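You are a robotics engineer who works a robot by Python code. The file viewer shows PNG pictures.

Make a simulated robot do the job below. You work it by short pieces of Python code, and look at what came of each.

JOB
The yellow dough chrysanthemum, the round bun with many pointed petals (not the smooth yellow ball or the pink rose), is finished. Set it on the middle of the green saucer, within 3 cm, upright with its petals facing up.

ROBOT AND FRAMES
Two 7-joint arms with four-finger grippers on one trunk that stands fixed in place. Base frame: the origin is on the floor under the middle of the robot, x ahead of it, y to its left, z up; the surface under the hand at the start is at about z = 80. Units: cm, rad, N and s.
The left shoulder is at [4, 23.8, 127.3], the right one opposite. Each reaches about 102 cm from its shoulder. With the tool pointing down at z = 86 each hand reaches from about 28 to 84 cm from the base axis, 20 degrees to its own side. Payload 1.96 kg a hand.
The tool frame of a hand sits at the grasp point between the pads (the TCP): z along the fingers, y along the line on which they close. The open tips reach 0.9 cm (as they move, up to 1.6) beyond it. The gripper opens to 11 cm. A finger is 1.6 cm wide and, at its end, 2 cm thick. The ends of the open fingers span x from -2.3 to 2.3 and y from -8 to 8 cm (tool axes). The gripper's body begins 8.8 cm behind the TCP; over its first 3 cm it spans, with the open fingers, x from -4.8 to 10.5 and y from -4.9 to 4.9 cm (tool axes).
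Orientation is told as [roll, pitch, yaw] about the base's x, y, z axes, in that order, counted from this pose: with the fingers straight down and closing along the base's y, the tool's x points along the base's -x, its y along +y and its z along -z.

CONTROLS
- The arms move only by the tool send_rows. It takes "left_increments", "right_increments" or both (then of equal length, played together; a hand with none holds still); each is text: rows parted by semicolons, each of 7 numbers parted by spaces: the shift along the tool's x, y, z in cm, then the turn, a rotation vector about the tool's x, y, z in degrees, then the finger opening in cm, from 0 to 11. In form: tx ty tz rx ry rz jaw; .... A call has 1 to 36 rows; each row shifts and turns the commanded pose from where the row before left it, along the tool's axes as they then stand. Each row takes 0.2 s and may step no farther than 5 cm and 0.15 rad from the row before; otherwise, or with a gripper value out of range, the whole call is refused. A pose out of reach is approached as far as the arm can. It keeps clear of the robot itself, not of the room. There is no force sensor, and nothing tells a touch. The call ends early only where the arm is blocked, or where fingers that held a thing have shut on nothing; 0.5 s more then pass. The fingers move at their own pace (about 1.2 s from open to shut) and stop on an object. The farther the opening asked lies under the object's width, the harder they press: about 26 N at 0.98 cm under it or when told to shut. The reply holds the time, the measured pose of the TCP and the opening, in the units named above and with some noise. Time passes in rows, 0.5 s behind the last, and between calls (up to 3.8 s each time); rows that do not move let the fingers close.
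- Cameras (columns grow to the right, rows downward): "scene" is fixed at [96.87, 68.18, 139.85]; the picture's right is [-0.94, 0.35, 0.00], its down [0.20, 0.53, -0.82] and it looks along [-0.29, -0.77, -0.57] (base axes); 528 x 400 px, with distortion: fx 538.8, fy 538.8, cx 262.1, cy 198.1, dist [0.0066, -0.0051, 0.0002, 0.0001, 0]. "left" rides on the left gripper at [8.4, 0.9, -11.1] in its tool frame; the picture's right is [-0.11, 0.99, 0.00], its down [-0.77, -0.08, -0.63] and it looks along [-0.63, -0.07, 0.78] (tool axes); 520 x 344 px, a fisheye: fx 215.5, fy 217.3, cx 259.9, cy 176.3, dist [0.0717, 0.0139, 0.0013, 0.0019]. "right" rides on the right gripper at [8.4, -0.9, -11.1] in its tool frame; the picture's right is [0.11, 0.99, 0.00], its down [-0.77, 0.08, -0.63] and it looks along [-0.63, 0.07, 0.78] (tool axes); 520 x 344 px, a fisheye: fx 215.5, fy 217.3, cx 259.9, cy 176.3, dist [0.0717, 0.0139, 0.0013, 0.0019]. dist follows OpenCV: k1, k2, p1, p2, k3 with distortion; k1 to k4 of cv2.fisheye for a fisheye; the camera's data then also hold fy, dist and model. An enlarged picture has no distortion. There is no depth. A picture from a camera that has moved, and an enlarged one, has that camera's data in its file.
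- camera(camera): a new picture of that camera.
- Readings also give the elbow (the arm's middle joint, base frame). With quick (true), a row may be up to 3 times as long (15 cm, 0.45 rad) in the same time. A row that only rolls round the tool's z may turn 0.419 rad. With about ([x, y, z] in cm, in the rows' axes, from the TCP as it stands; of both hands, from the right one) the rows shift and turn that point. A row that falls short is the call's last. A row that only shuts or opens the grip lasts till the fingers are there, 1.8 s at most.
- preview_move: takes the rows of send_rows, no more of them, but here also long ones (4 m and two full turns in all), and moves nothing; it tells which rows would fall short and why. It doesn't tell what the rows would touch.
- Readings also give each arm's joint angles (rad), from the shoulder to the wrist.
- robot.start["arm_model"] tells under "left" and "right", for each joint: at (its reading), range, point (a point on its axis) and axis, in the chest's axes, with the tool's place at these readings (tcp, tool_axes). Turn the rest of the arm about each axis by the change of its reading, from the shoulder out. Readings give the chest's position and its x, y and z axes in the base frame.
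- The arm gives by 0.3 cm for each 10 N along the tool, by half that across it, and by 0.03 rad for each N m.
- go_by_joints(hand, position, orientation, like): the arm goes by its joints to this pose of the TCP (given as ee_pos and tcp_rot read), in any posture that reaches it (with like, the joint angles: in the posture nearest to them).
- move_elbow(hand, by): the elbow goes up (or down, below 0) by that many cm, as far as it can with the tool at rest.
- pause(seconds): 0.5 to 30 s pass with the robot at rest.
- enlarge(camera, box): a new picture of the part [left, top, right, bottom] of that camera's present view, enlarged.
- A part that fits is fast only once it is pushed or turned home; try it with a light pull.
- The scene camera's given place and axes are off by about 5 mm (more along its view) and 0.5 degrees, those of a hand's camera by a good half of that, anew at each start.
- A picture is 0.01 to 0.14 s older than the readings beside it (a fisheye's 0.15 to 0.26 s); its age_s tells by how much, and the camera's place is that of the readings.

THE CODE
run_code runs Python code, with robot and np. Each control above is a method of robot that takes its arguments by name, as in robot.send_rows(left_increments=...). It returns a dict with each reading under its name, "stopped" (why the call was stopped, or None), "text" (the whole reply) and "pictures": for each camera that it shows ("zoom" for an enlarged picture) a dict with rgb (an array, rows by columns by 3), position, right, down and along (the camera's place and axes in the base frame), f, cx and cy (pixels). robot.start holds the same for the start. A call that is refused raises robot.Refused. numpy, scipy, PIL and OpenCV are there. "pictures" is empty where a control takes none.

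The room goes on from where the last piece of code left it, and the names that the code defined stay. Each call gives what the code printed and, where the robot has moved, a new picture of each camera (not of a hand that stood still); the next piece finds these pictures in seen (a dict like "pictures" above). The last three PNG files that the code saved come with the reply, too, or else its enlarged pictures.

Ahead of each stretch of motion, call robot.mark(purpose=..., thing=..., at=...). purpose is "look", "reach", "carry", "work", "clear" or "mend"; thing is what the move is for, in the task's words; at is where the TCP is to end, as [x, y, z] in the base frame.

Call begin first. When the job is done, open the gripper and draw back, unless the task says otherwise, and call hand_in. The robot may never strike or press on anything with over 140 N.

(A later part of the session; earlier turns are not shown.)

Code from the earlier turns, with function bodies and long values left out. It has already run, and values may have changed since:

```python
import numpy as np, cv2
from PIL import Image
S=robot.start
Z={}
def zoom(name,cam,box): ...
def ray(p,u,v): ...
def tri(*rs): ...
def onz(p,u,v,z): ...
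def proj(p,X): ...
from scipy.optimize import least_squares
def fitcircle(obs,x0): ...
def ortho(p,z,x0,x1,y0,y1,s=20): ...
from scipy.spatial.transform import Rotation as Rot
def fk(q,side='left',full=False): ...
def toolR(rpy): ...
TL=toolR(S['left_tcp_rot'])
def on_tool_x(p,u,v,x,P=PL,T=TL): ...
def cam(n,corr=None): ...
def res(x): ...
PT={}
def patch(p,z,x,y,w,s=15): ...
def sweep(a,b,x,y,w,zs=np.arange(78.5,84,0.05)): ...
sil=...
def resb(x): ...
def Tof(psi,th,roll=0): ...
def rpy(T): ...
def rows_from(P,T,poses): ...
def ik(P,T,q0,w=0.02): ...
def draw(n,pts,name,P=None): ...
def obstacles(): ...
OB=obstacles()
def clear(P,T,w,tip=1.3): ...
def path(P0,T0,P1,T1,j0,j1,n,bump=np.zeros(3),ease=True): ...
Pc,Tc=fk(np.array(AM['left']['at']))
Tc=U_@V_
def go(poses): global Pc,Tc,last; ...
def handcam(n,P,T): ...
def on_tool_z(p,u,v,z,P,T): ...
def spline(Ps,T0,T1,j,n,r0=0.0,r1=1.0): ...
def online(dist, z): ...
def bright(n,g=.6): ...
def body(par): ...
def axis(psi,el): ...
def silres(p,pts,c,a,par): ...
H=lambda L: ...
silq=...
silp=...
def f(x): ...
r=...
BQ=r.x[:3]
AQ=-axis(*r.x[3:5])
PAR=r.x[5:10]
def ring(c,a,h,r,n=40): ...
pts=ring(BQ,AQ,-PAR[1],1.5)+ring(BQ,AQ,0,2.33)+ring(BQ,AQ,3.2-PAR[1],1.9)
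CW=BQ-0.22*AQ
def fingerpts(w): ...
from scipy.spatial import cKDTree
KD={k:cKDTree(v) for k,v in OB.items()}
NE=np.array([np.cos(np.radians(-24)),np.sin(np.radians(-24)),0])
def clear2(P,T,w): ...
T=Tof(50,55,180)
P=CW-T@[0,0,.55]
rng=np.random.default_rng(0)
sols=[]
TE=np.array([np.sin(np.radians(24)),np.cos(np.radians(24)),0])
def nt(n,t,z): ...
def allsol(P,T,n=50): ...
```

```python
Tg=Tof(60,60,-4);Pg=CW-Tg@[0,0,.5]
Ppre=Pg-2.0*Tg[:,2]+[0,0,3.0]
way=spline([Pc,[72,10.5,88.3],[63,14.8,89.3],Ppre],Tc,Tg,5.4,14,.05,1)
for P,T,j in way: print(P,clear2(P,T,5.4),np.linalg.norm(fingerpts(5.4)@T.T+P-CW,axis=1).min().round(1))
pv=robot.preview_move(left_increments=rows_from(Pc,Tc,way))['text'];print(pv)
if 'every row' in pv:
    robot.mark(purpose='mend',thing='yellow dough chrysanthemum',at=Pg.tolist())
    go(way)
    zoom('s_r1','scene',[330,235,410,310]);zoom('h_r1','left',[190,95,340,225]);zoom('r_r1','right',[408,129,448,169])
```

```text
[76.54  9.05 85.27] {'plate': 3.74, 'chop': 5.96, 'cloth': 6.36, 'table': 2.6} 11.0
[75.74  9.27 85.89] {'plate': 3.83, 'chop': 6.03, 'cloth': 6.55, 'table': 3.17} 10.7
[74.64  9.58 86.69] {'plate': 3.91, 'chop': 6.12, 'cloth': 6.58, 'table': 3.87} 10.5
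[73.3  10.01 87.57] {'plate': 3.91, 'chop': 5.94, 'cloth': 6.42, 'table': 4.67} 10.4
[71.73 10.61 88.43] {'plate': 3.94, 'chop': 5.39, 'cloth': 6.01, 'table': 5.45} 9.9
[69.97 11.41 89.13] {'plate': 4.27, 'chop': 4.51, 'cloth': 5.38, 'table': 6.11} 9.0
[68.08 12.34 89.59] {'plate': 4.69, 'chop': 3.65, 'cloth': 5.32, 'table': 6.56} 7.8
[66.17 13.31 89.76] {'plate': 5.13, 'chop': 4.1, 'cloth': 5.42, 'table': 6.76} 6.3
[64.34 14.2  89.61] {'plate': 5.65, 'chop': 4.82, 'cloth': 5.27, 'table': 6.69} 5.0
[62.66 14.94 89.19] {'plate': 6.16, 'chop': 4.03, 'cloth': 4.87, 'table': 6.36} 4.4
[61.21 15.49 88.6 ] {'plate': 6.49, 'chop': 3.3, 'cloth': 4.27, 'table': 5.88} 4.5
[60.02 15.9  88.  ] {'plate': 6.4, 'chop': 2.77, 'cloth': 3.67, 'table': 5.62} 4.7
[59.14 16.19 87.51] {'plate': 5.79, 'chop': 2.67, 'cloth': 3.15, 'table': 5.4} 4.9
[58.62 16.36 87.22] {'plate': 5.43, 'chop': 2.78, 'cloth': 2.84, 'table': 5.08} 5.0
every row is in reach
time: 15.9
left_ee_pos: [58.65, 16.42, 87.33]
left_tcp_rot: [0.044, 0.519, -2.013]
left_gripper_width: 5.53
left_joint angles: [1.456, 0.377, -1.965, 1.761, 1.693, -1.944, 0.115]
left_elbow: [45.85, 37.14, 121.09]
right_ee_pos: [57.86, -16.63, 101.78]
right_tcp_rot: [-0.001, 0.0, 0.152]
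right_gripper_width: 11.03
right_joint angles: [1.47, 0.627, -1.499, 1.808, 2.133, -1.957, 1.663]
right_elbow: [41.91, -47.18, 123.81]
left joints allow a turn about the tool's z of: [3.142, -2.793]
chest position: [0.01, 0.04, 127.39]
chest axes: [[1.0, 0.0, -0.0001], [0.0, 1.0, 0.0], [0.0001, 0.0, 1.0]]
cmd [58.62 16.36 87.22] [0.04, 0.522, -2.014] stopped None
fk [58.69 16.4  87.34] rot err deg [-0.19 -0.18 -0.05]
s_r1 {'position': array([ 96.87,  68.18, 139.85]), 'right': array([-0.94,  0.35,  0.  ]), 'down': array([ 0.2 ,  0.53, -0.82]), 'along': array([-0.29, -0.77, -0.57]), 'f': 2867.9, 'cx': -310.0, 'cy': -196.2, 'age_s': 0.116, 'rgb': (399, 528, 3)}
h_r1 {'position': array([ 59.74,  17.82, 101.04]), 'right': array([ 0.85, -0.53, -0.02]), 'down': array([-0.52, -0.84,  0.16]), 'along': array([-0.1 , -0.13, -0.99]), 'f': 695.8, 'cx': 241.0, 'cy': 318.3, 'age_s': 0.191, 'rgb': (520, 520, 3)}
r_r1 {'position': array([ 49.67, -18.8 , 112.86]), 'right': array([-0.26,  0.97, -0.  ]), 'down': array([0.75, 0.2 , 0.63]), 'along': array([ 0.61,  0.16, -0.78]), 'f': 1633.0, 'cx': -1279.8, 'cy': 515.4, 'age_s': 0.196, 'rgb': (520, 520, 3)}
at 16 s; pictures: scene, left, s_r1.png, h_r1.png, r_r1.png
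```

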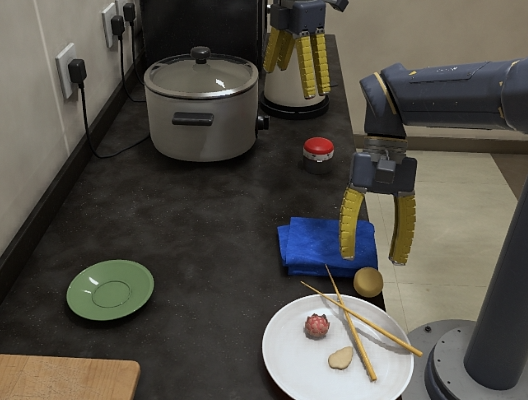

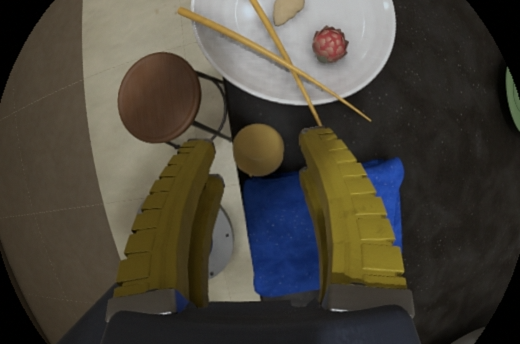

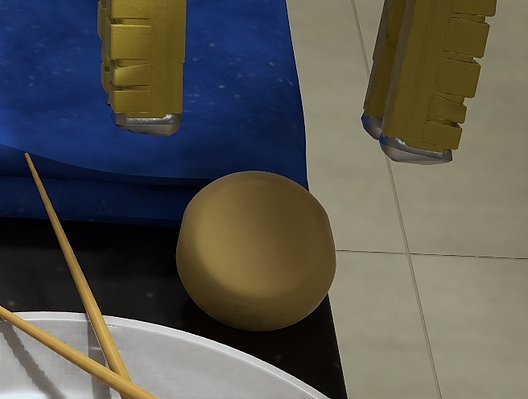

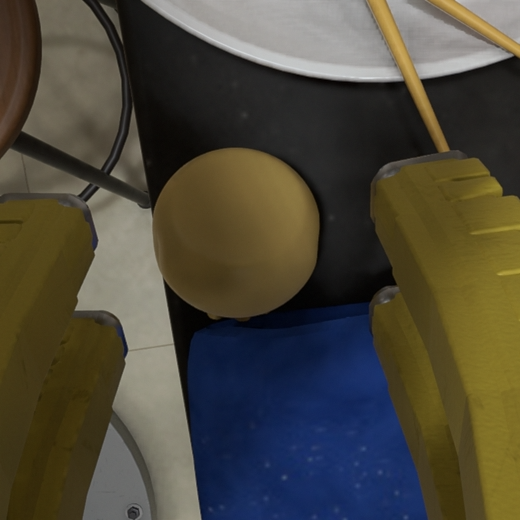

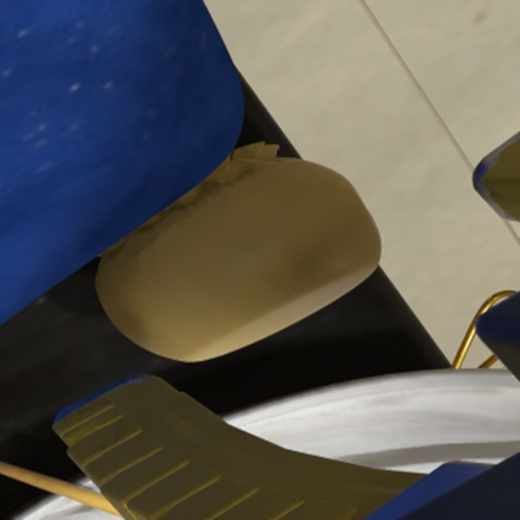

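```python
for a,b in[((306,211),(174,272)),((194,208),(326,262))]: print('petal',tri(ray(cam('s_p2'),*a),ray(cam('h_p2'),*b)))
print('top',tri(ray(cam('s_p2'),254,203),ray(cam('h_p2'),247,266)))
# hand picture tied to the commanded pose via the chopstick tip seen by the scene camera
silr=[('h_r1',[(236,148),(195,158),(166,185),(153,225),(280,161),(308,190),(180,298),(205,313),(270,311),(297,293)])]
def f(x):
    r=[];a=-axis(x[3],x[4])
    for n,pts in silq:r+=silres(cam(n),pts,x[:3],a,PAR)
    for n,pts in silr:r+=silres(cam(n),pts,x[:3]+x[5:8],a,PAR)
    for n,pts,dx in[('h_r1',[(214,319),(243,321)],x[5:8]),('r_q2',[(266,142),(281,145)],0)]:
        Rg=np.array(ring(x[:3]+dx,a,3.15-PAR[1],1.85,400))
        for u,v in pts:
            o,d=ray(cam(n),u,v);r.append(np.linalg.norm(np.cross(Rg-o,d),axis=1).min())
    return r+list(x[5:8]*.3)
r=least_squares(f,[59.2,17.4,81.9,52,62,0,0,0]);print(r.x,r.cost,np.abs(r.fun).max())
BQ=r.x[:3];AQ=-axis(*r.x[3:5]);CW=BQ-.22*AQ;print(CW,CW@NE,CW@TE,'in hand cam frame',CW+r.x[5:8], 'cam cmd',Pc+Tc@[8.4,.9,-11.1])
zoom('h_r2','left',[215,110,345,215])
im=ortho(cam('h_r2'),82.2,53,67,11,23,50);Image.fromarray((255*(im/255.)**.6).astype('u1')).save('o1.png')
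im=ortho(cam('h_p2'),82.2,53,67,11,23,50);Image.fromarray((255*(im/255.)**.6).astype('u1')).save('o2.png')
for n,pts,z in[('h_p2',[(232,460),(290,441),(340,432),(390,422)],82.2),('h_r1',[(192,335),(270,311),(320,307),(368,303)],80.7)]:
    print([(round(onz(cam(n),u,v,z)@NE,2),round(onz(cam(n),u,v,z)@TE,2)) for u,v in pts])
```

```text
petal (array([57.91, 19.64, 83.48]), [np.float64(0.03304832847223193), np.float64(0.03304832847223007)])
petal (array([61.14, 17.81, 83.02]), [np.float64(0.033341860578803985), np.float64(0.03334186057878968)])
top (array([59.4 , 18.73, 83.52]), [np.float64(0.033521071640687114), np.float64(0.03352107164068782)])
[59.19 17.39 81.88 50.06 63.26 -0.29 -0.1  -0.05] 0.02619611661396437 0.08734282057747017
[59.26 17.47 82.08] 47.02832918997195 40.058406266877796 in hand cam frame [58.96 17.36 82.03] cam cmd [ 59.77  17.73 101.05]
h_r2 {'position': array([ 59.74,  17.82, 101.04]), 'right': array([ 0.85, -0.53, -0.02]), 'down': array([-0.52, -0.84,  0.16]), 'along': array([-0.1 , -0.13, -0.99]), 'f': 814.4, 'cx': 175.8, 'cy': 316.5, 'age_s': 0.191, 'rgb': (520, 520, 3)}
[(np.float64(45.38), np.float64(37.1)), (np.float64(46.8), np.float64(37.24)), (np.float64(48.0), np.float64(37.2)), (np.float64(49.22), np.float64(37.18))]
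[(np.float64(45.05), np.float64(37.05)), (np.float64(47.44), np.float64(37.45)), (np.float64(48.92), np.float64(37.37)), (np.float64(50.33), np.float64(37.29))]
at 16 s; pictures: h_r2.png, o1.png, o2.png
```

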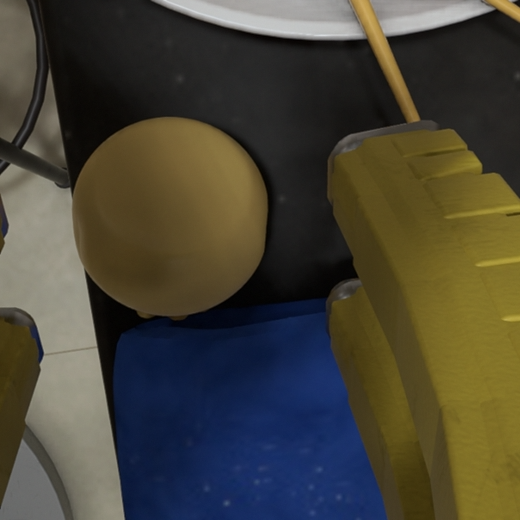

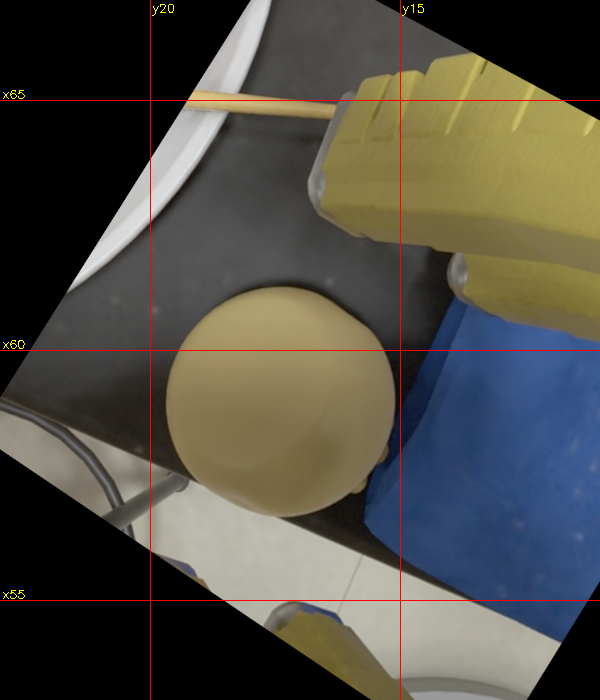

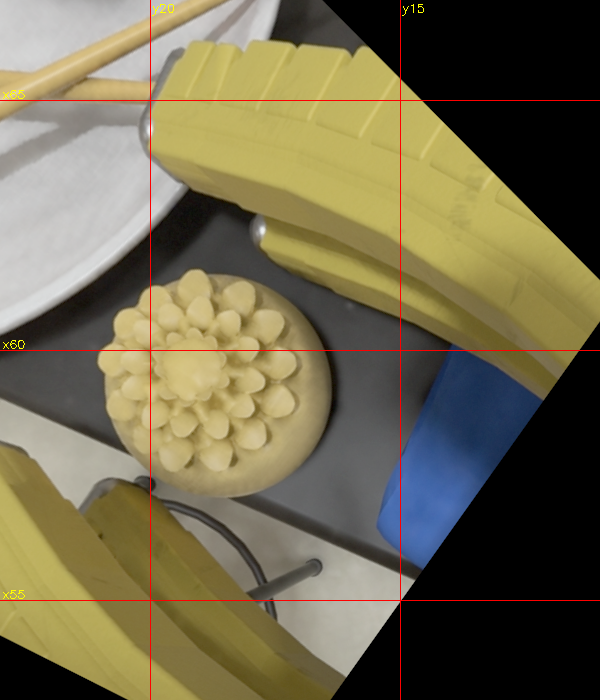

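```python
OB['cloth']=np.array([nt(n,t,82.25) for n in np.arange(45.2,59,.2) for t in np.arange(37.1,25,-.25)]+[nt(n,37.5,z) for n in np.arange(45.2,59,.2) for z in(80.3,80.8,81.2)]);KD['cloth']=cKDTree(OB['cloth'])
C1=np.array([59.1,17.4,82.05])
Tg=Tof(63,60,-5);Pg=C1-Tg@[0,0,.42]
way=spline([Pc,Pg-.4*Tg[:,2]+[0,0,1.6],Pg],Tc,Tg,5.4,7,0,.6)
for P,T,j in way: print(P,clear2(P,T,5.4))
print(clear2(Pg,Tg,3.4),Tg.T@AQ)
robot.mark(purpose='mend',thing='yellow dough chrysanthemum',at=Pg.tolist())
go(way)
zoom('s_r3','scene',[330,245,410,320]);zoom('h_r3','left',[195,110,330,225])
```

```text
[58.67 16.46 86.85] {'plate': 5.05, 'chop': 2.53, 'cloth': 2.54, 'table': 4.73}
[58.74 16.65 86.18] {'plate': 4.34, 'chop': 2.13, 'cloth': 1.94, 'table': 4.06}
[58.83 16.86 85.31] {'plate': 3.45, 'chop': 1.73, 'cloth': 1.33, 'table': 3.21}
[58.91 17.03 84.38] {'plate': 2.52, 'chop': 1.38, 'cloth': 1.02, 'table': 2.29}
[58.96 17.14 83.49] {'plate': 1.67, 'chop': 1.02, 'cloth': 0.69, 'table': 1.4}
[58.99 17.19 82.79] {'plate': 1.08, 'chop': 0.75, 'cloth': 0.37, 'table': 0.7}
[59.   17.21 82.41] {'plate': 0.84, 'chop': 0.67, 'cloth': 0.23, 'table': 0.32}
{'plate': 0.79, 'chop': 1.44, 'cloth': 0.2, 'table': -0.07} [-0.81 -0.17  0.55]
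time: 17.6
left_ee_pos: [58.81, 17.18, 82.41]
left_tcp_rot: [0.047, 0.52, -1.946]
left_gripper_width: 5.53
left_joint angles: [1.374, 0.363, -1.974, 1.663, 1.625, -1.894, 0.115]
left_elbow: [45.43, 36.33, 117.48]
right_ee_pos: [57.86, -16.63, 101.78]
right_tcp_rot: [-0.001, 0.0, 0.152]
right_gripper_width: 11.03
right_joint angles: [1.47, 0.627, -1.499, 1.808, 2.133, -1.957, 1.663]
right_elbow: [41.91, -47.18, 123.81]
left joints allow a turn about the tool's z of: [3.142, -2.793]
chest position: [0.01, 0.03, 127.39]
chest axes: [[1.0, 0.0, 0.0], [0.0, 1.0, 0.0001], [0.0, -0.0001, 1.0]]
cmd [59.   17.21 82.41] [0.05, 0.521, -1.941] stopped None
fk [59.01 17.23 82.46] rot err deg [ 0.06 -0.09  0.23]
s_r3 {'position': array([ 96.87,  68.18, 139.85]), 'right': array([-0.94,  0.35,  0.  ]), 'down': array([ 0.2 ,  0.53, -0.82]), 'along': array([-0.29, -0.77, -0.57]), 'f': 2871.1, 'cx': -310.6, 'cy': -249.9, 'age_s': 0.118, 'rgb': (399, 528, 3)}
h_r3 {'position': array([59.99, 18.59, 96.17]), 'right': array([ 0.88, -0.47, -0.01]), 'down': array([-0.46, -0.87,  0.16]), 'along': array([-0.09, -0.13, -0.99]), 'f': 788.3, 'cx': 249.1, 'cy': 294.6, 'age_s': 0.193, 'rgb': (520, 520, 3)}
at 18 s; pictures: scene, left, s_r3.png, h_r3.png
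```

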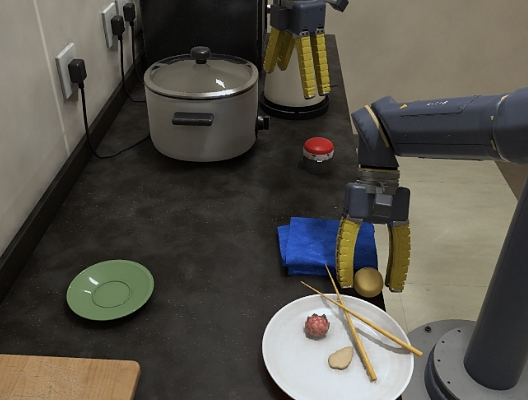

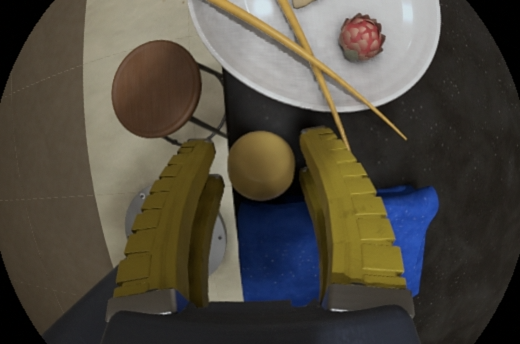

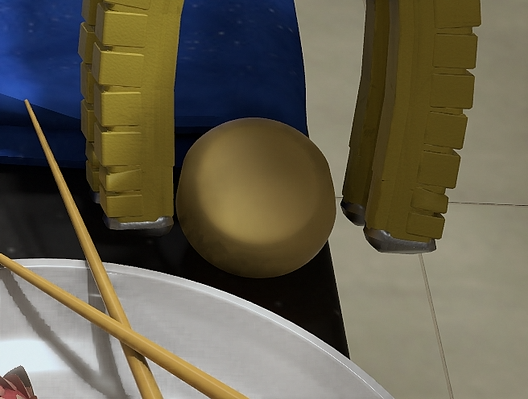

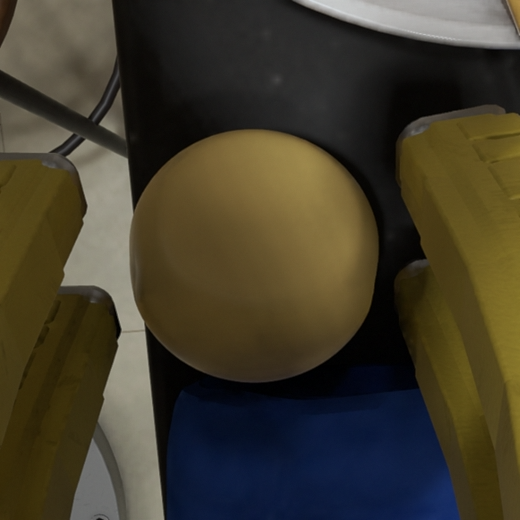

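```python
_p=S['pictures']['left'];HR=TL.T@np.c_[_p['right'],_p['down'],_p['along']]
_p=Z['h_r3'];HR2=Tc.T@np.c_[_p['right'],_p['down'],_p['along']];print(np.round(HR,3).tolist(),np.round(HR2,3).tolist())
HRm=Rot.from_matrix([HR,HR2]).mean().as_matrix()
def hcam(n,P,T):
    p=dict(Z[n]);p['position']=P+T@[8.4,.9,-11.1];p['right'],p['down'],p['along']=(T@HRm).T;return p
h=hcam('h_r3',Pc,Tc);s=cam('s_r3')
pts=[(250,129),(190,145),(150,185),(130,250),(320,148),(360,190),(165,347),(210,373),(255,382),(310,370),(350,338)]
r=least_squares(lambda x:silres(h,pts,np.r_[x,BQ[2]],AQ,PAR),BQ[:2]);c=np.r_[r.x,BQ[2]]-.22*AQ;print(c,Tc.T@(c-Pc),r.fun.round(2))
for n,a,b in [('up far in',(170,219),(403,135)),('up near in',(367,234),(72,162)),('up far out',(106,222),(502,108)),('low near in',(343,207),(110,295))]:
    X,e=tri(ray(s,*a),ray(h,*b));print(n,X,Tc.T@(X-Pc),np.round(e,2))
X,e=tri(ray(s,256,197),ray(h,254,256));print('sil ctr',X,Tc.T@(X-Pc),e)
```

```text
[[-0.109, -0.77, -0.628], [0.994, -0.084, -0.069], [0.001, -0.632, 0.775]] [[-0.11, -0.771, -0.628], [0.994, -0.085, -0.071], [0.001, -0.632, 0.775]]
[59.15 17.34 82.08] [-0.02  0.07  0.38] [-0.03 -0.02 -0.05 -0.05 -0.05 -0.09 -0.02 -0.06 -0.05 -0.03 -0.03]
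up far in [62.37 18.01 82.72] [1.85 2.81 0.86] [0.05 0.05]
up near in [57.23 20.26 82.52] [ 1.96 -2.8   0.87] [0.09 0.09]
up far out [64.09 17.57 82.7 ] [2.02 4.57 1.06] [0.13 0.13]
low near in [56.32 17.86 81.09] [-0.98 -2.78  0.82] [0.1 0.1]
sil ctr [59.13 17.33 81.92] [-0.11  0.05  0.51] [np.float64(0.013643236854980036), np.float64(0.013643236854980027)]
at 18 s; pictures: none, as the robot has not moved
```

```python
go([(Pc,Tc,3.3),(Pc,Tc,3.3)])
zoom('s_r4','scene',[330,245,410,320]);zoom('h_r4','left',[195,110,330,225]);zoom('r_r4','right',[400,122,455,175])
```

```text
time: 18.6
left_ee_pos: [58.83, 17.22, 82.43]
left_tcp_rot: [0.047, 0.52, -1.946]
left_gripper_width: 3.4
left_joint angles: [1.374, 0.363, -1.974, 1.665, 1.625, -1.892, 0.115]
left_elbow: [45.43, 36.33, 117.48]
right_ee_pos: [57.85, -16.63, 101.78]
right_tcp_rot: [-0.001, 0.0, 0.152]
right_gripper_width: 11.03
right_joint angles: [1.47, 0.627, -1.499, 1.808, 2.133, -1.957, 1.663]
right_elbow: [41.91, -47.18, 123.81]
left joints allow a turn about the tool's z of: [3.142, -2.793]
chest position: [0.0, 0.04, 127.39]
chest axes: [[1.0, 0.0, 0.0], [0.0, 1.0, 0.0], [0.0, 0.0, 1.0]]
cmd [59.   17.21 82.41] [0.05, 0.521, -1.941] stopped None
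fk [58.93 17.16 82.45] rot err deg [ 0.06 -0.09  0.23]
s_r4 {'position': array([ 96.87,  68.18, 139.85]), 'right': array([-0.94,  0.35,  0.  ]), 'down': array([ 0.2 ,  0.53, -0.82]), 'along': array([-0.29, -0.77, -0.57]), 'f': 2871.1, 'cx': -310.6, 'cy': -249.9, 'age_s': 0.119, 'rgb': (399, 528, 3)}
h_r4 {'position': array([60.01, 18.63, 96.19]), 'right': array([ 0.88, -0.47, -0.01]), 'down': array([-0.46, -0.87,  0.16]), 'along': array([-0.09, -0.13, -0.99]), 'f': 788.3, 'cx': 249.1, 'cy': 294.6, 'age_s': 0.194, 'rgb': (520, 520, 3)}
r_r4 {'position': array([ 49.66, -18.8 , 112.86]), 'right': array([-0.26,  0.97, -0.  ]), 'down': array([0.75, 0.2 , 0.63]), 'along': array([ 0.61,  0.16, -0.78]), 'f': 1184.0, 'cx': -865.1, 'cy': 454.8, 'age_s': 0.199, 'rgb': (520, 520, 3)}
at 19 s; pictures: scene, left, s_r4.png, h_r4.png, r_r4.png
```

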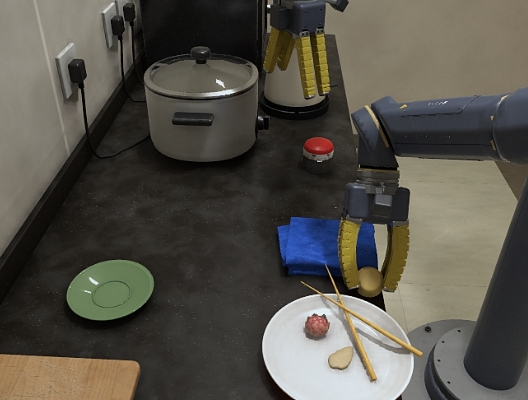

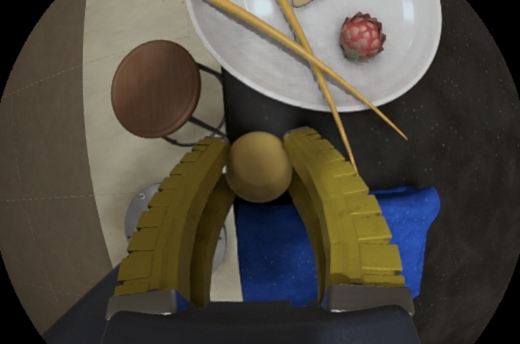

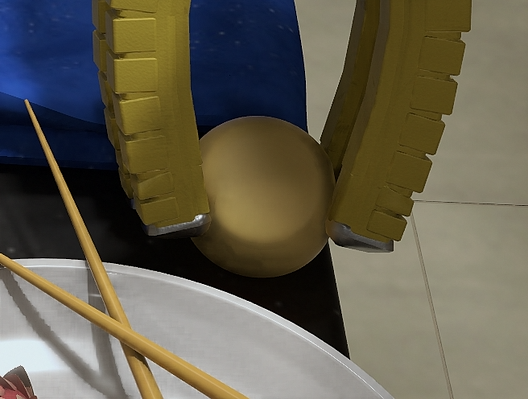

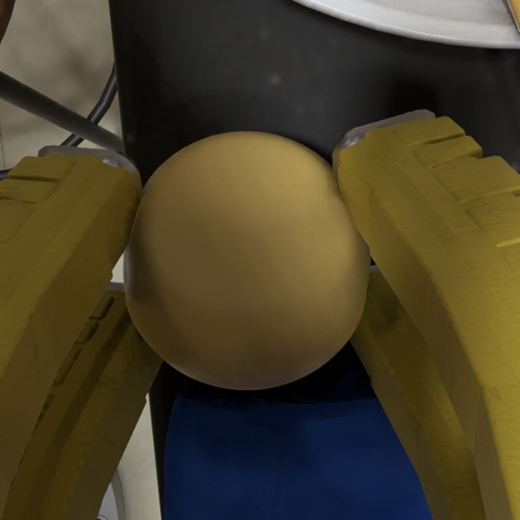

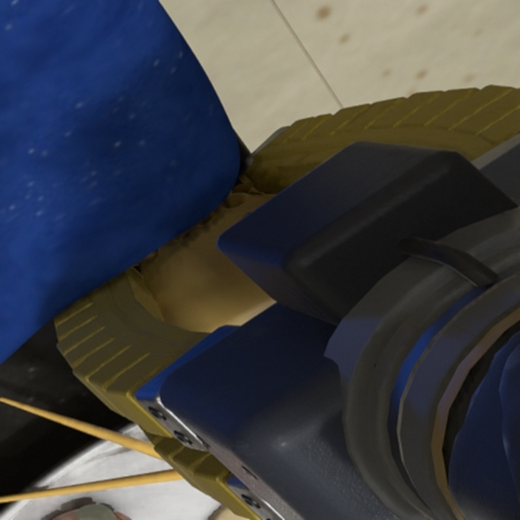

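```python
go([(Pc+[0,0.02,.4],Tc,3.3),(Pc+[0,0.05,.9],Tc,3.3),(Pc+[0,0.07,1.2],Tc,3.3)])
zoom('s_r5','scene',[330,245,410,320]);zoom('h_r5','left',[195,110,330,225])
```

```text
time: 19.5
left_ee_pos: [59.0, 17.15, 83.69]
left_tcp_rot: [0.047, 0.52, -1.946]
left_gripper_width: 3.4
left_joint angles: [1.396, 0.368, -1.974, 1.682, 1.648, -1.904, 0.124]
left_elbow: [45.42, 36.83, 118.37]
right_ee_pos: [57.85, -16.63, 101.78]
right_tcp_rot: [-0.001, 0.0, 0.152]
right_gripper_width: 11.03
right_joint angles: [1.47, 0.627, -1.499, 1.808, 2.133, -1.957, 1.663]
right_elbow: [41.91, -47.18, 123.81]
left joints allow a turn about the tool's z of: [3.142, -2.793]
chest position: [0.0, 0.04, 127.39]
chest axes: [[1.0, 0.0, 0.0], [0.0, 1.0, 0.0], [0.0, 0.0, 1.0]]
cmd [59.   17.28 83.61] [0.05, 0.521, -1.941] stopped None
fk [59.02 17.24 83.64] rot err deg [ 0.06 -0.09  0.23]
s_r5 {'position': array([ 96.87,  68.18, 139.85]), 'right': array([-0.94,  0.35,  0.  ]), 'down': array([ 0.2 ,  0.53, -0.82]), 'along': array([-0.29, -0.77, -0.57]), 'f': 2871.1, 'cx': -310.6, 'cy': -249.9, 'age_s': 0.12, 'rgb': (399, 528, 3)}
h_r5 {'position': array([59.95, 18.66, 97.38]), 'right': array([ 0.88, -0.47, -0.01]), 'down': array([-0.46, -0.87,  0.16]), 'along': array([-0.09, -0.14, -0.99]), 'f': 788.3, 'cx': 249.1, 'cy': 294.6, 'age_s': 0.195, 'rgb': (520, 520, 3)}
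at 20 s; pictures: scene, left, s_r5.png, h_r5.png
```

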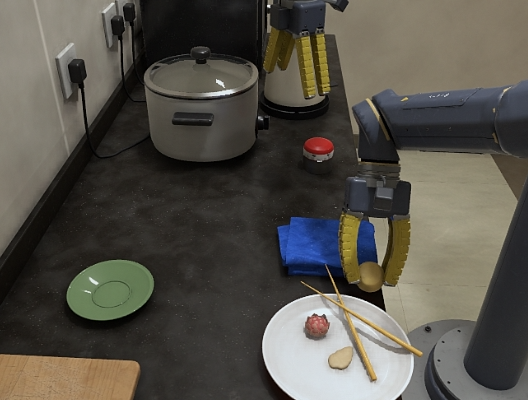

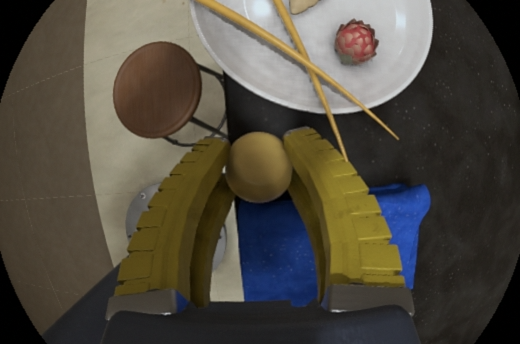

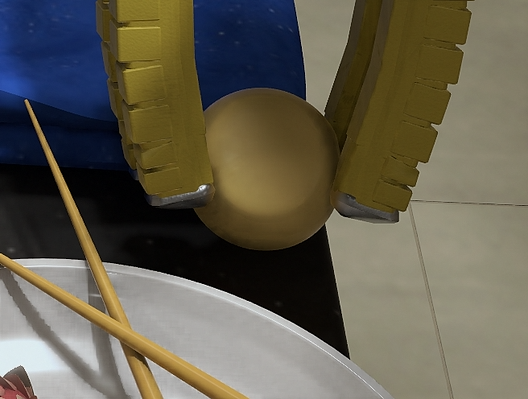

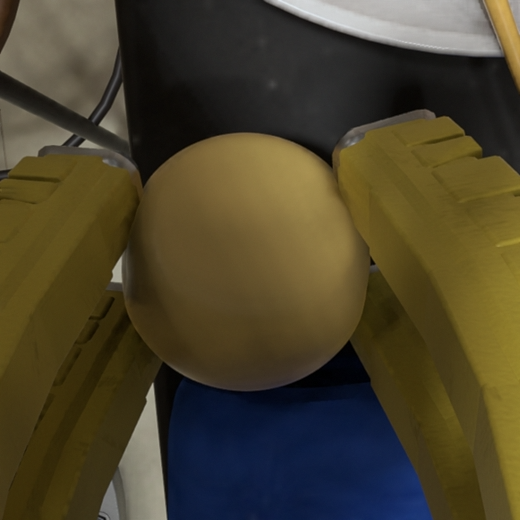

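```python
zoom('s_r6','scene',[330,245,410,320]);zoom('h_r6','left',[195,110,330,225])
```

```text
s_r6 {'position': array([ 96.87,  68.18, 139.85]), 'right': array([-0.94,  0.35,  0.  ]), 'down': array([ 0.2 ,  0.53, -0.82]), 'along': array([-0.29, -0.77, -0.57]), 'f': 2871.1, 'cx': -310.6, 'cy': -249.9, 'age_s': 0.12, 'rgb': (399, 528, 3)}
h_r6 {'position': array([59.95, 18.66, 97.38]), 'right': array([ 0.88, -0.47, -0.01]), 'down': array([-0.46, -0.87,  0.16]), 'along': array([-0.09, -0.14, -0.99]), 'f': 788.3, 'cx': 249.1, 'cy': 294.6, 'age_s': 0.195, 'rgb': (520, 520, 3)}
at 20 s; pictures: s_r6.png, h_r6.png
```

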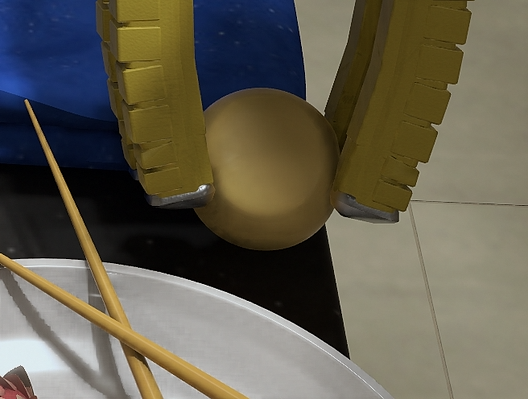

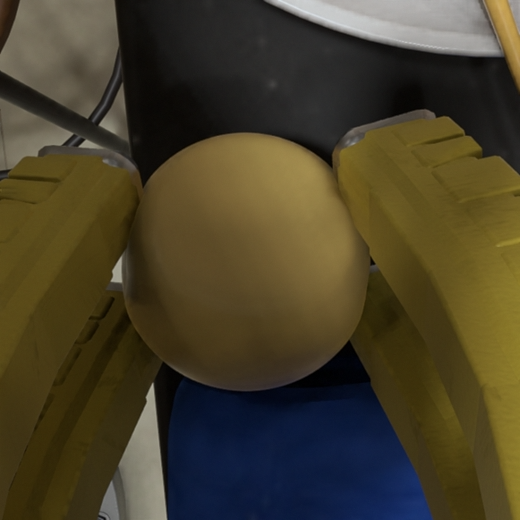

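```python
Tr=Tof(-24,0,180);Pr=nt(50.8,17.5,82.9)
way=spline([Pc,nt(47.8,38.6,86.6),nt(52,32,87.8),nt(53,24,87.3),nt(51.6,18.6,85.6),Pr],Tc,Tr,3.3,30,.06,.9)
CAMP=np.array([[x,.9+y,z] for y in(-1.4,1.4) for x,z in((9.4,-10.3),(10.9,-12.3),(7.4,-11.9),(9,-14))])
BODY=np.array([[x,y,z] for x in(-2.8,2.8) for y in(-4.9,4.9) for z in(-8.8,-14)])
def counter_clear(X):
    return np.maximum(44.6-X@NE,X[:,2]-np.where((X@TE>24.5)&(X@TE<38),82.7,80.05)).min()
q=np.array(last['left_joint angles']);Tprev=Tc
for P,T,j in way:
    q,e=ik(P,T,q);pp=fk(q,full=True)[2]
    print(P,round(Rot.from_matrix(Tprev.T@T).magnitude(),3),q,round(e,2),'wr',pp[5],'g',-T[2],'cam %.1f body %.1f fing %.1f'%tuple(counter_clear(X@T.T+P) for X in(CAMP,BODY,fingerpts(3.3))),clear2(P,T,3.3)['chop']);Tprev=T
print(robot.preview_move(left_increments=rows_from(Pc,Tc,way))['text'])
Image.fromarray(Z['l_cl']['rgb']).save('a.png');print([proj(cam('l_raw'),nt(44.6,17.5,z)) for z in(80,75,70)])
```

```text
[59.03 17.18 83.92] 0.0 [ 1.4   0.37 -1.98  1.69  1.65 -1.91  0.13] 0.0 wr [ 53.86   7.03 103.66] g [-0.5  -0.04  0.87] cam 17.4 body 7.2 fing -0.1 1.95
[59.07 17.02 84.35] 0.0 [ 1.41  0.37 -1.97  1.69  1.66 -1.91  0.13] 0.0 wr [ 53.9    6.87 104.09] g [-0.5  -0.04  0.87] cam 17.9 body 7.7 fing -0.1 2.02
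[59.12 16.81 84.9 ] 0.0 [ 1.42  0.36 -1.97  1.69  1.67 -1.92  0.14] 0.0 wr [ 53.95   6.66 104.63] g [-0.5  -0.04  0.87] cam 18.4 body 8.2 fing -0.2 2.13
[59.19 16.54 85.51] 0.028 [ 1.43  0.37 -1.96  1.71  1.67 -1.91  0.15] 0.0 wr [ 53.94   6.81 105.44] g [-0.48 -0.06  0.87] cam 19.0 body 8.9 fing 0.2 2.22
[59.28 16.17 86.16] 0.078 [ 1.42  0.4  -1.93  1.74  1.64 -1.87  0.17] 0.0 wr [ 53.76   7.65 106.57] g [-0.43 -0.11  0.9 ] cam 19.3 body 9.6 fing 0.6 2.3
[59.41 15.65 86.77] 0.087 [ 1.42  0.43 -1.9   1.77  1.61 -1.82  0.19] 0.0 wr [ 53.54   8.53 107.61] g [-0.37 -0.16  0.91] cam 19.5 body 10.3 fing 1.1 2.43
[59.57 14.96 87.27] 0.096 [ 1.41  0.46 -1.86  1.8   1.56 -1.77  0.21] 0.0 wr [ 53.25   9.38 108.44] g [-0.3  -0.21  0.93] cam 19.5 body 10.8 fing 1.6 2.8
[59.77 14.09 87.64] 0.103 [ 1.39  0.49 -1.82  1.82  1.51 -1.71  0.24] 0.0 wr [ 52.89  10.17 109.01] g [-0.22 -0.27  0.94] cam 19.2 body 11.3 fing 2.0 3.41
[59.98 13.04 87.87] 0.11 [ 1.37  0.52 -1.78  1.85  1.44 -1.64  0.27] 0.0 wr [ 52.44  10.88 109.27] g [-0.13 -0.32  0.94] cam 18.6 body 11.5 fing 2.2 3.95
[60.19 11.84 87.97] 0.116 [ 1.33  0.54 -1.74  1.87  1.36 -1.57  0.31] 0.0 wr [ 51.88  11.5  109.19] g [-0.04 -0.36  0.93] cam 17.7 body 11.6 fing 2.4 4.25
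[60.37 10.53 87.96] 0.12 [ 1.29  0.56 -1.7   1.89  1.28 -1.5   0.35] 0.0 wr [ 51.19  12.01 108.77] g [ 0.07 -0.4   0.91] cam 16.5 body 11.1 fing 2.2 4.2
[60.49  9.17 87.88] 0.124 [ 1.24  0.57 -1.66  1.91  1.17 -1.43  0.41] 0.0 wr [ 50.36  12.43 108.03] g [ 0.18 -0.43  0.88] cam 15.1 body 10.4 fing 1.8 4.15
[60.52  7.8  87.78] 0.127 [ 1.19  0.58 -1.62  1.93  1.06 -1.36  0.47] 0.0 wr [ 49.36  12.75 107.03] g [ 0.29 -0.45  0.84] cam 12.8 body 9.5 fing 1.5 4.42
[60.43  6.48 87.69] 0.129 [ 1.12  0.59 -1.57  1.95  0.93 -1.29  0.55] 0.0 wr [ 48.2   12.98 105.79] g [ 0.39 -0.46  0.79] cam 11.3 body 8.6 fing 1.2 4.99
[60.22  5.21 87.61] 0.13 [ 1.05  0.6  -1.53  1.96  0.79 -1.23  0.63] 0.0 wr [ 46.9   13.08 104.35] g [ 0.5  -0.46  0.73] cam 7.6 body 7.7 fing 1.0 5.77
[59.89  3.98 87.54] 0.13 [ 0.96  0.6  -1.47  1.98  0.64 -1.18  0.71] 0.0 wr [ 45.48  13.   102.72] g [ 0.6  -0.45  0.67] cam 5.9 body 6.8 fing 0.9 6.66
[59.45  2.8  87.47] 0.129 [ 0.87  0.59 -1.42  1.99  0.49 -1.13  0.79] 0.0 wr [ 43.98  12.73 100.94] g [ 0.69 -0.42  0.59] cam 4.2 body 6.0 fing 0.8 7.47
[58.91  1.65 87.4 ] 0.127 [ 0.78  0.57 -1.36  1.99  0.33 -1.08  0.87] 0.0 wr [42.44 12.23 99.06] g [ 0.77 -0.39  0.51] cam 3.6 body 7.8 fing 1.6 8.26
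[58.28  0.53 87.31] 0.124 [ 0.68  0.55 -1.31  1.98  0.16 -1.03  0.96] 0.0 wr [40.88 11.51 97.11] g [ 0.84 -0.34  0.43] cam 3.3 body 7.0 fing 3.0 9.11
[57.58 -0.56 87.21] 0.12 [ 0.59  0.51 -1.25  1.97 -0.01 -0.98  1.04] 0.0 wr [39.34 10.58 95.13] g [ 0.89 -0.29  0.35] cam 3.5 body 6.3 fing 2.7 10.08
[56.86 -1.57 87.05] 0.116 [ 0.5   0.47 -1.19  1.95 -0.18 -0.93  1.13] 0.0 wr [37.88  9.49 93.14] g [ 0.94 -0.23  0.27] cam 3.7 body 5.2 fing 2.5 11.13
[56.16 -2.45 86.81] 0.11 [ 0.42  0.43 -1.14  1.92 -0.36 -0.87  1.23] 0.0 wr [36.56  8.34 91.14] g [ 0.97 -0.17  0.19] cam 3.7 body 3.9 fing 2.4 12.18
[55.54 -3.18 86.45] 0.103 [ 0.34  0.39 -1.09  1.89 -0.55 -0.81  1.34] 0.0 wr [35.42  7.19 89.14] g [ 0.99 -0.11  0.12] cam 3.7 body 2.6 fing 2.1 13.16
[55.   -3.73 85.97] 0.096 [ 0.27  0.34 -1.05  1.84 -0.74 -0.76  1.47] 0.0 wr [34.47  6.09 87.18] g [ 1.   -0.05  0.05] cam 3.5 body 3.3 fing 1.5 14.03
[54.57 -4.1  85.4 ] 0.079 [ 0.23  0.3  -1.02  1.8  -0.92 -0.73  1.62] 0.0 wr [33.75  5.17 85.4 ] g [ 1.  0. -0.] cam 3.4 body 2.5 fing 3.0 14.74
[54.24 -4.34 84.77] 0.0 [ 0.22  0.3  -1.02  1.78 -0.95 -0.72  1.64] 0.0 wr [33.42  4.93 84.77] g [ 1.  0. -0.] cam 3.6 body 2.1 fing 2.4 15.13
[53.98 -4.48 84.16] 0.0 [ 0.21  0.29 -1.03  1.77 -0.98 -0.72  1.66] 0.0 wr [33.16  4.79 84.16] g [ 1.  0. -0.] cam 3.8 body 2.3 fing 1.8 15.41
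[53.78 -4.57 83.63] 0.0 [ 0.2   0.29 -1.03  1.76 -1.   -0.72  1.68] 0.0 wr [32.96  4.7  83.63] g [ 1.  0. -0.] cam 3.9 body 2.4 fing 1.3 15.61
[53.63 -4.63 83.2 ] 0.0 [ 0.2   0.29 -1.03  1.75 -1.02 -0.71  1.7 ] 0.0 wr [32.81  4.64 83.2 ] g [ 1.  0. -0.] cam 4.0 body 2.5 fing 0.9 15.77
[53.53 -4.68 82.9 ] 0.0 [ 0.2   0.29 -1.03  1.74 -1.04 -0.71  1.71] 0.0 wr [32.71  4.59 82.9 ] g [ 1.  0. -0.] cam 4.1 body 2.6 fing 0.5 15.86
every row is in reach
[array([47.3 ,  7.84]), array([67.77,  6.67]), array([85.04,  6.08])]
at 20 s; pictures: scene, a.png
```

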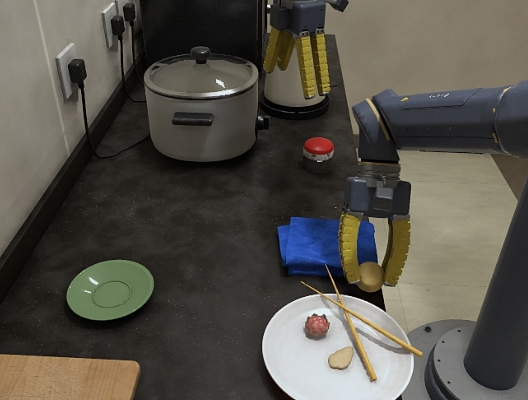

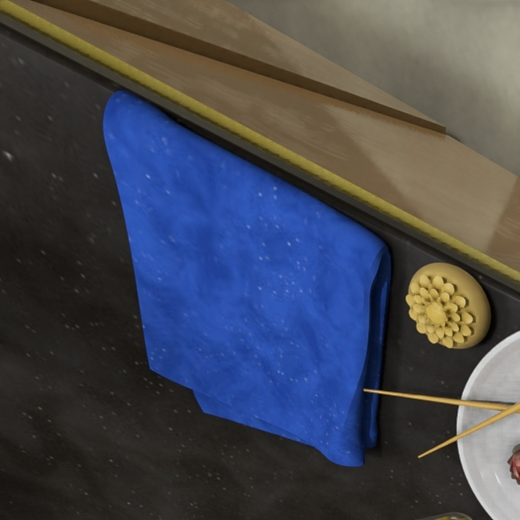

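```python
way=spline([Pc,nt(48,38.7,86.9),nt(52,32,88.5),nt(53,24,88.0),nt(51.6,18.6,85.9),Pr],Tc,Tr,3.3,29,.06,.92)
pv=robot.preview_move(left_increments=rows_from(Pc,Tc,way))['text'];print(pv)
if 'every row' in pv:
    robot.mark(purpose='mend',thing='yellow dough chrysanthemum',at=nt(50.8,17.5,82.5).tolist())
    go(way)
    u,v=proj(cam('s_raw'),Pc);zoom('s_t1','scene',[int(u-45),int(v-35),int(u+50),int(v+37)])
    u,v=proj(cam('r_raw'),Pc);zoom('r_t1','right',[int(u-40),max(0,int(v-45)),int(u+40),int(v+35)])
```

```text
every row is in reach
time: 25.6
left_ee_pos: [53.43, -4.63, 82.92]
left_tcp_rot: [-0.738, -1.568, 0.323]
left_gripper_width: 3.4
left_joint angles: [0.19, 0.281, -1.019, 1.744, -1.031, -0.707, 1.698]
left_elbow: [13.76, 33.51, 85.2]
right_ee_pos: [57.86, -16.62, 101.79]
right_tcp_rot: [-0.001, 0.0, 0.152]
right_gripper_width: 11.03
right_joint angles: [1.47, 0.627, -1.499, 1.808, 2.133, -1.957, 1.663]
right_elbow: [41.52, -47.18, 123.66]
left joints allow a turn about the tool's z of: [6.109, -3.84]
chest position: [0.0, 0.04, 127.39]
chest axes: [[1.0, 0.0, 0.0], [0.0, 1.0, 0.0], [0.0, 0.0, 1.0]]
code40:5: UserWarning: Gimbal lock detected. Setting third angle to zero since it is not possible to uniquely determine all angles.
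  go(way)
cmd [53.53 -4.68 82.9 ] [-0.419, -1.571, 0.0] stopped None
fk [53.49 -4.7  83.  ] rot err deg [-0.22  0.12 -0.11]
s_t1 {'position': array([ 96.87,  68.18, 139.85]), 'right': array([-0.94,  0.35,  0.  ]), 'down': array([ 0.2 ,  0.53, -0.82]), 'along': array([-0.29, -0.77, -0.57]), 'f': 2989.2, 'cx': -159.7, 'cy': 216.7, 'age_s': 0.126, 'rgb': (399, 528, 3)}
r_t1 {'position': array([ 49.67, -18.8 , 112.86]), 'right': array([-0.26,  0.97, -0.  ]), 'down': array([0.75, 0.2 , 0.63]), 'along': array([ 0.61,  0.16, -0.78]), 'f': 994.0, 'cx': -236.2, 'cy': 810.5, 'age_s': 0.173, 'rgb': (520, 520, 3)}
at 26 s; pictures: scene, left, s_t1.png, r_t1.png
```

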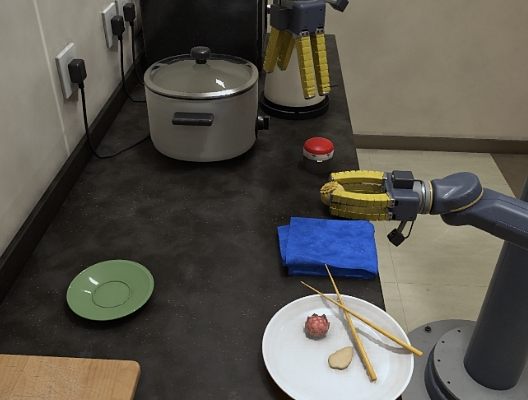

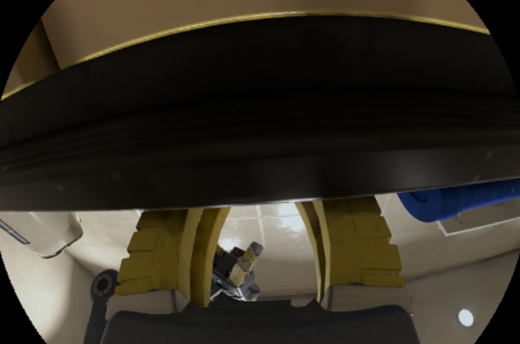

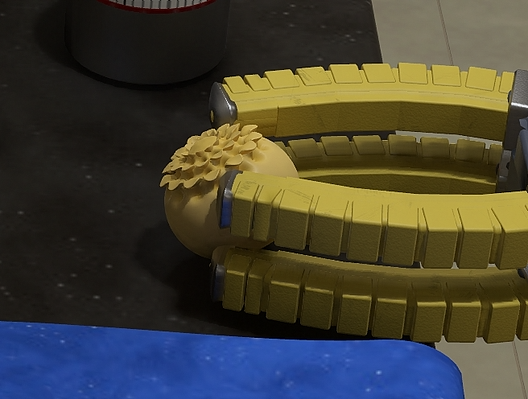

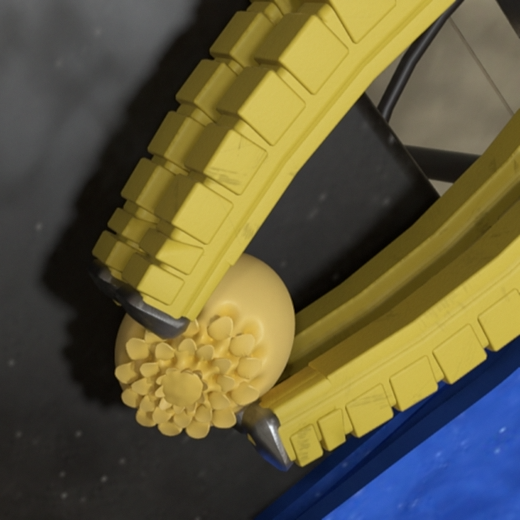

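```python
s,rr=cam('s_t1'),cam('r_t1')
top,e=tri(ray(s,206,146),ray(rr,182,388));print(top,e)
c,e=tri(ray(s,231,194),ray(rr,206,335));print(c,e,Tc.T@(c-Pc))
a=(top-c)/np.linalg.norm(top-c);print(np.linalg.norm(top-c),a,np.degrees(np.arccos(a[2])),a@NE,a@TE)
print(tri(ray(s,228,175),ray(rr,258,422)))
```

```text
[54.98 -5.74 84.58] [np.float64(0.06082029538862339), np.float64(0.060820295388625364)]
[54.   -5.08 82.81] [np.float64(0.11980037374822325), np.float64(0.1198003737482271)] [ 0.09 -0.18  0.6 ]
2.1211683235595014 [ 0.46 -0.31  0.83] 33.689404262469274 0.5466365433569618 -0.09418126963591408
(array([55.26, -3.45, 84.91]), [np.float64(0.00613065203562109), np.float64(0.006130652035624546)])
at 26 s; pictures: none, as the robot has not moved
```

```python
P=nt(50.8,17.5,82.45)
go([(P,Tc,3.3),(P,Tc,3.3),(P,Tc,6.0),(P,Tc,6.0)])
```

```text
time: 26.9
left_ee_pos: [53.43, -4.77, 82.54]
left_tcp_rot: [-0.698, -1.566, 0.283]
left_gripper_width: 6.12
left_joint angles: [0.187, 0.279, -1.018, 1.731, -1.051, -0.7, 1.716]
left_elbow: [13.93, 33.49, 85.53]
right_ee_pos: [57.85, -16.63, 101.78]
right_tcp_rot: [-0.001, 0.0, 0.152]
right_gripper_width: 11.03
right_joint angles: [1.47, 0.627, -1.499, 1.808, 2.133, -1.957, 1.663]
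right_elbow: [41.71, -47.07, 123.74]
left joints allow a turn about the tool's z of: [6.109, -3.84]
chest position: [0.0, 0.04, 127.39]
chest axes: [[1.0, 0.0, 0.0], [0.0, 1.0, 0.0], [0.0, 0.0, 1.0]]
code42:2: UserWarning: Gimbal lock detected. Setting third angle to zero since it is not possible to uniquely determine all angles.
  go([(P,Tc,3.3),(P,Tc,3.3),(P,Tc,6.0),(P,Tc,6.0)])
cmd [53.53 -4.68 82.45] [-0.419, -1.571, 0.0] stopped None
fk [53.47 -4.7  82.51] rot err deg [-0.22  0.21 -0.18]
at 27 s; pictures: scene, left
```

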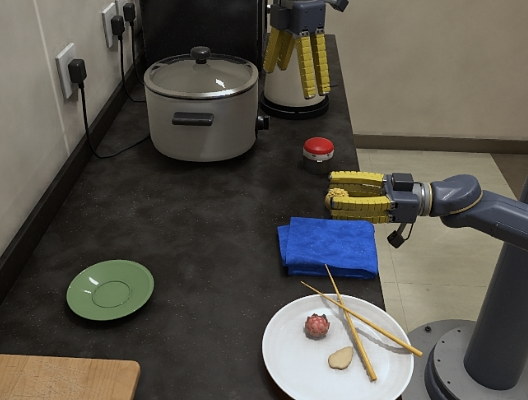

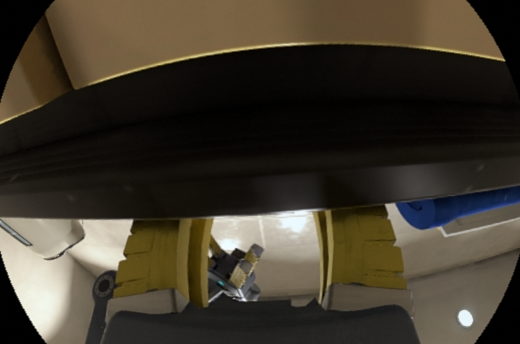

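```python
u,v=proj(cam('s_raw'),Pc);zoom('s_t2','scene',[int(u-45),int(v-35),int(u+50),int(v+37)])
u,v=proj(cam('r_raw'),Pc);zoom('r_t2','right',[int(u-40),max(0,int(v-45)),int(u+40),int(v+35)])
```

```text
s_t2 {'position': array([ 96.87,  68.18, 139.85]), 'right': array([-0.94,  0.35,  0.  ]), 'down': array([ 0.2 ,  0.53, -0.82]), 'along': array([-0.29, -0.77, -0.57]), 'f': 2989.2, 'cx': -159.7, 'cy': 205.7, 'age_s': 0.127, 'rgb': (399, 528, 3)}
r_t2 {'position': array([ 49.67, -18.8 , 112.86]), 'right': array([-0.26,  0.97, -0.  ]), 'down': array([0.75, 0.2 , 0.63]), 'along': array([ 0.61,  0.16, -0.78]), 'f': 993.0, 'cx': -230.3, 'cy': 815.0, 'age_s': 0.174, 'rgb': (520, 520, 3)}
at 27 s; pictures: s_t2.png, r_t2.png
```

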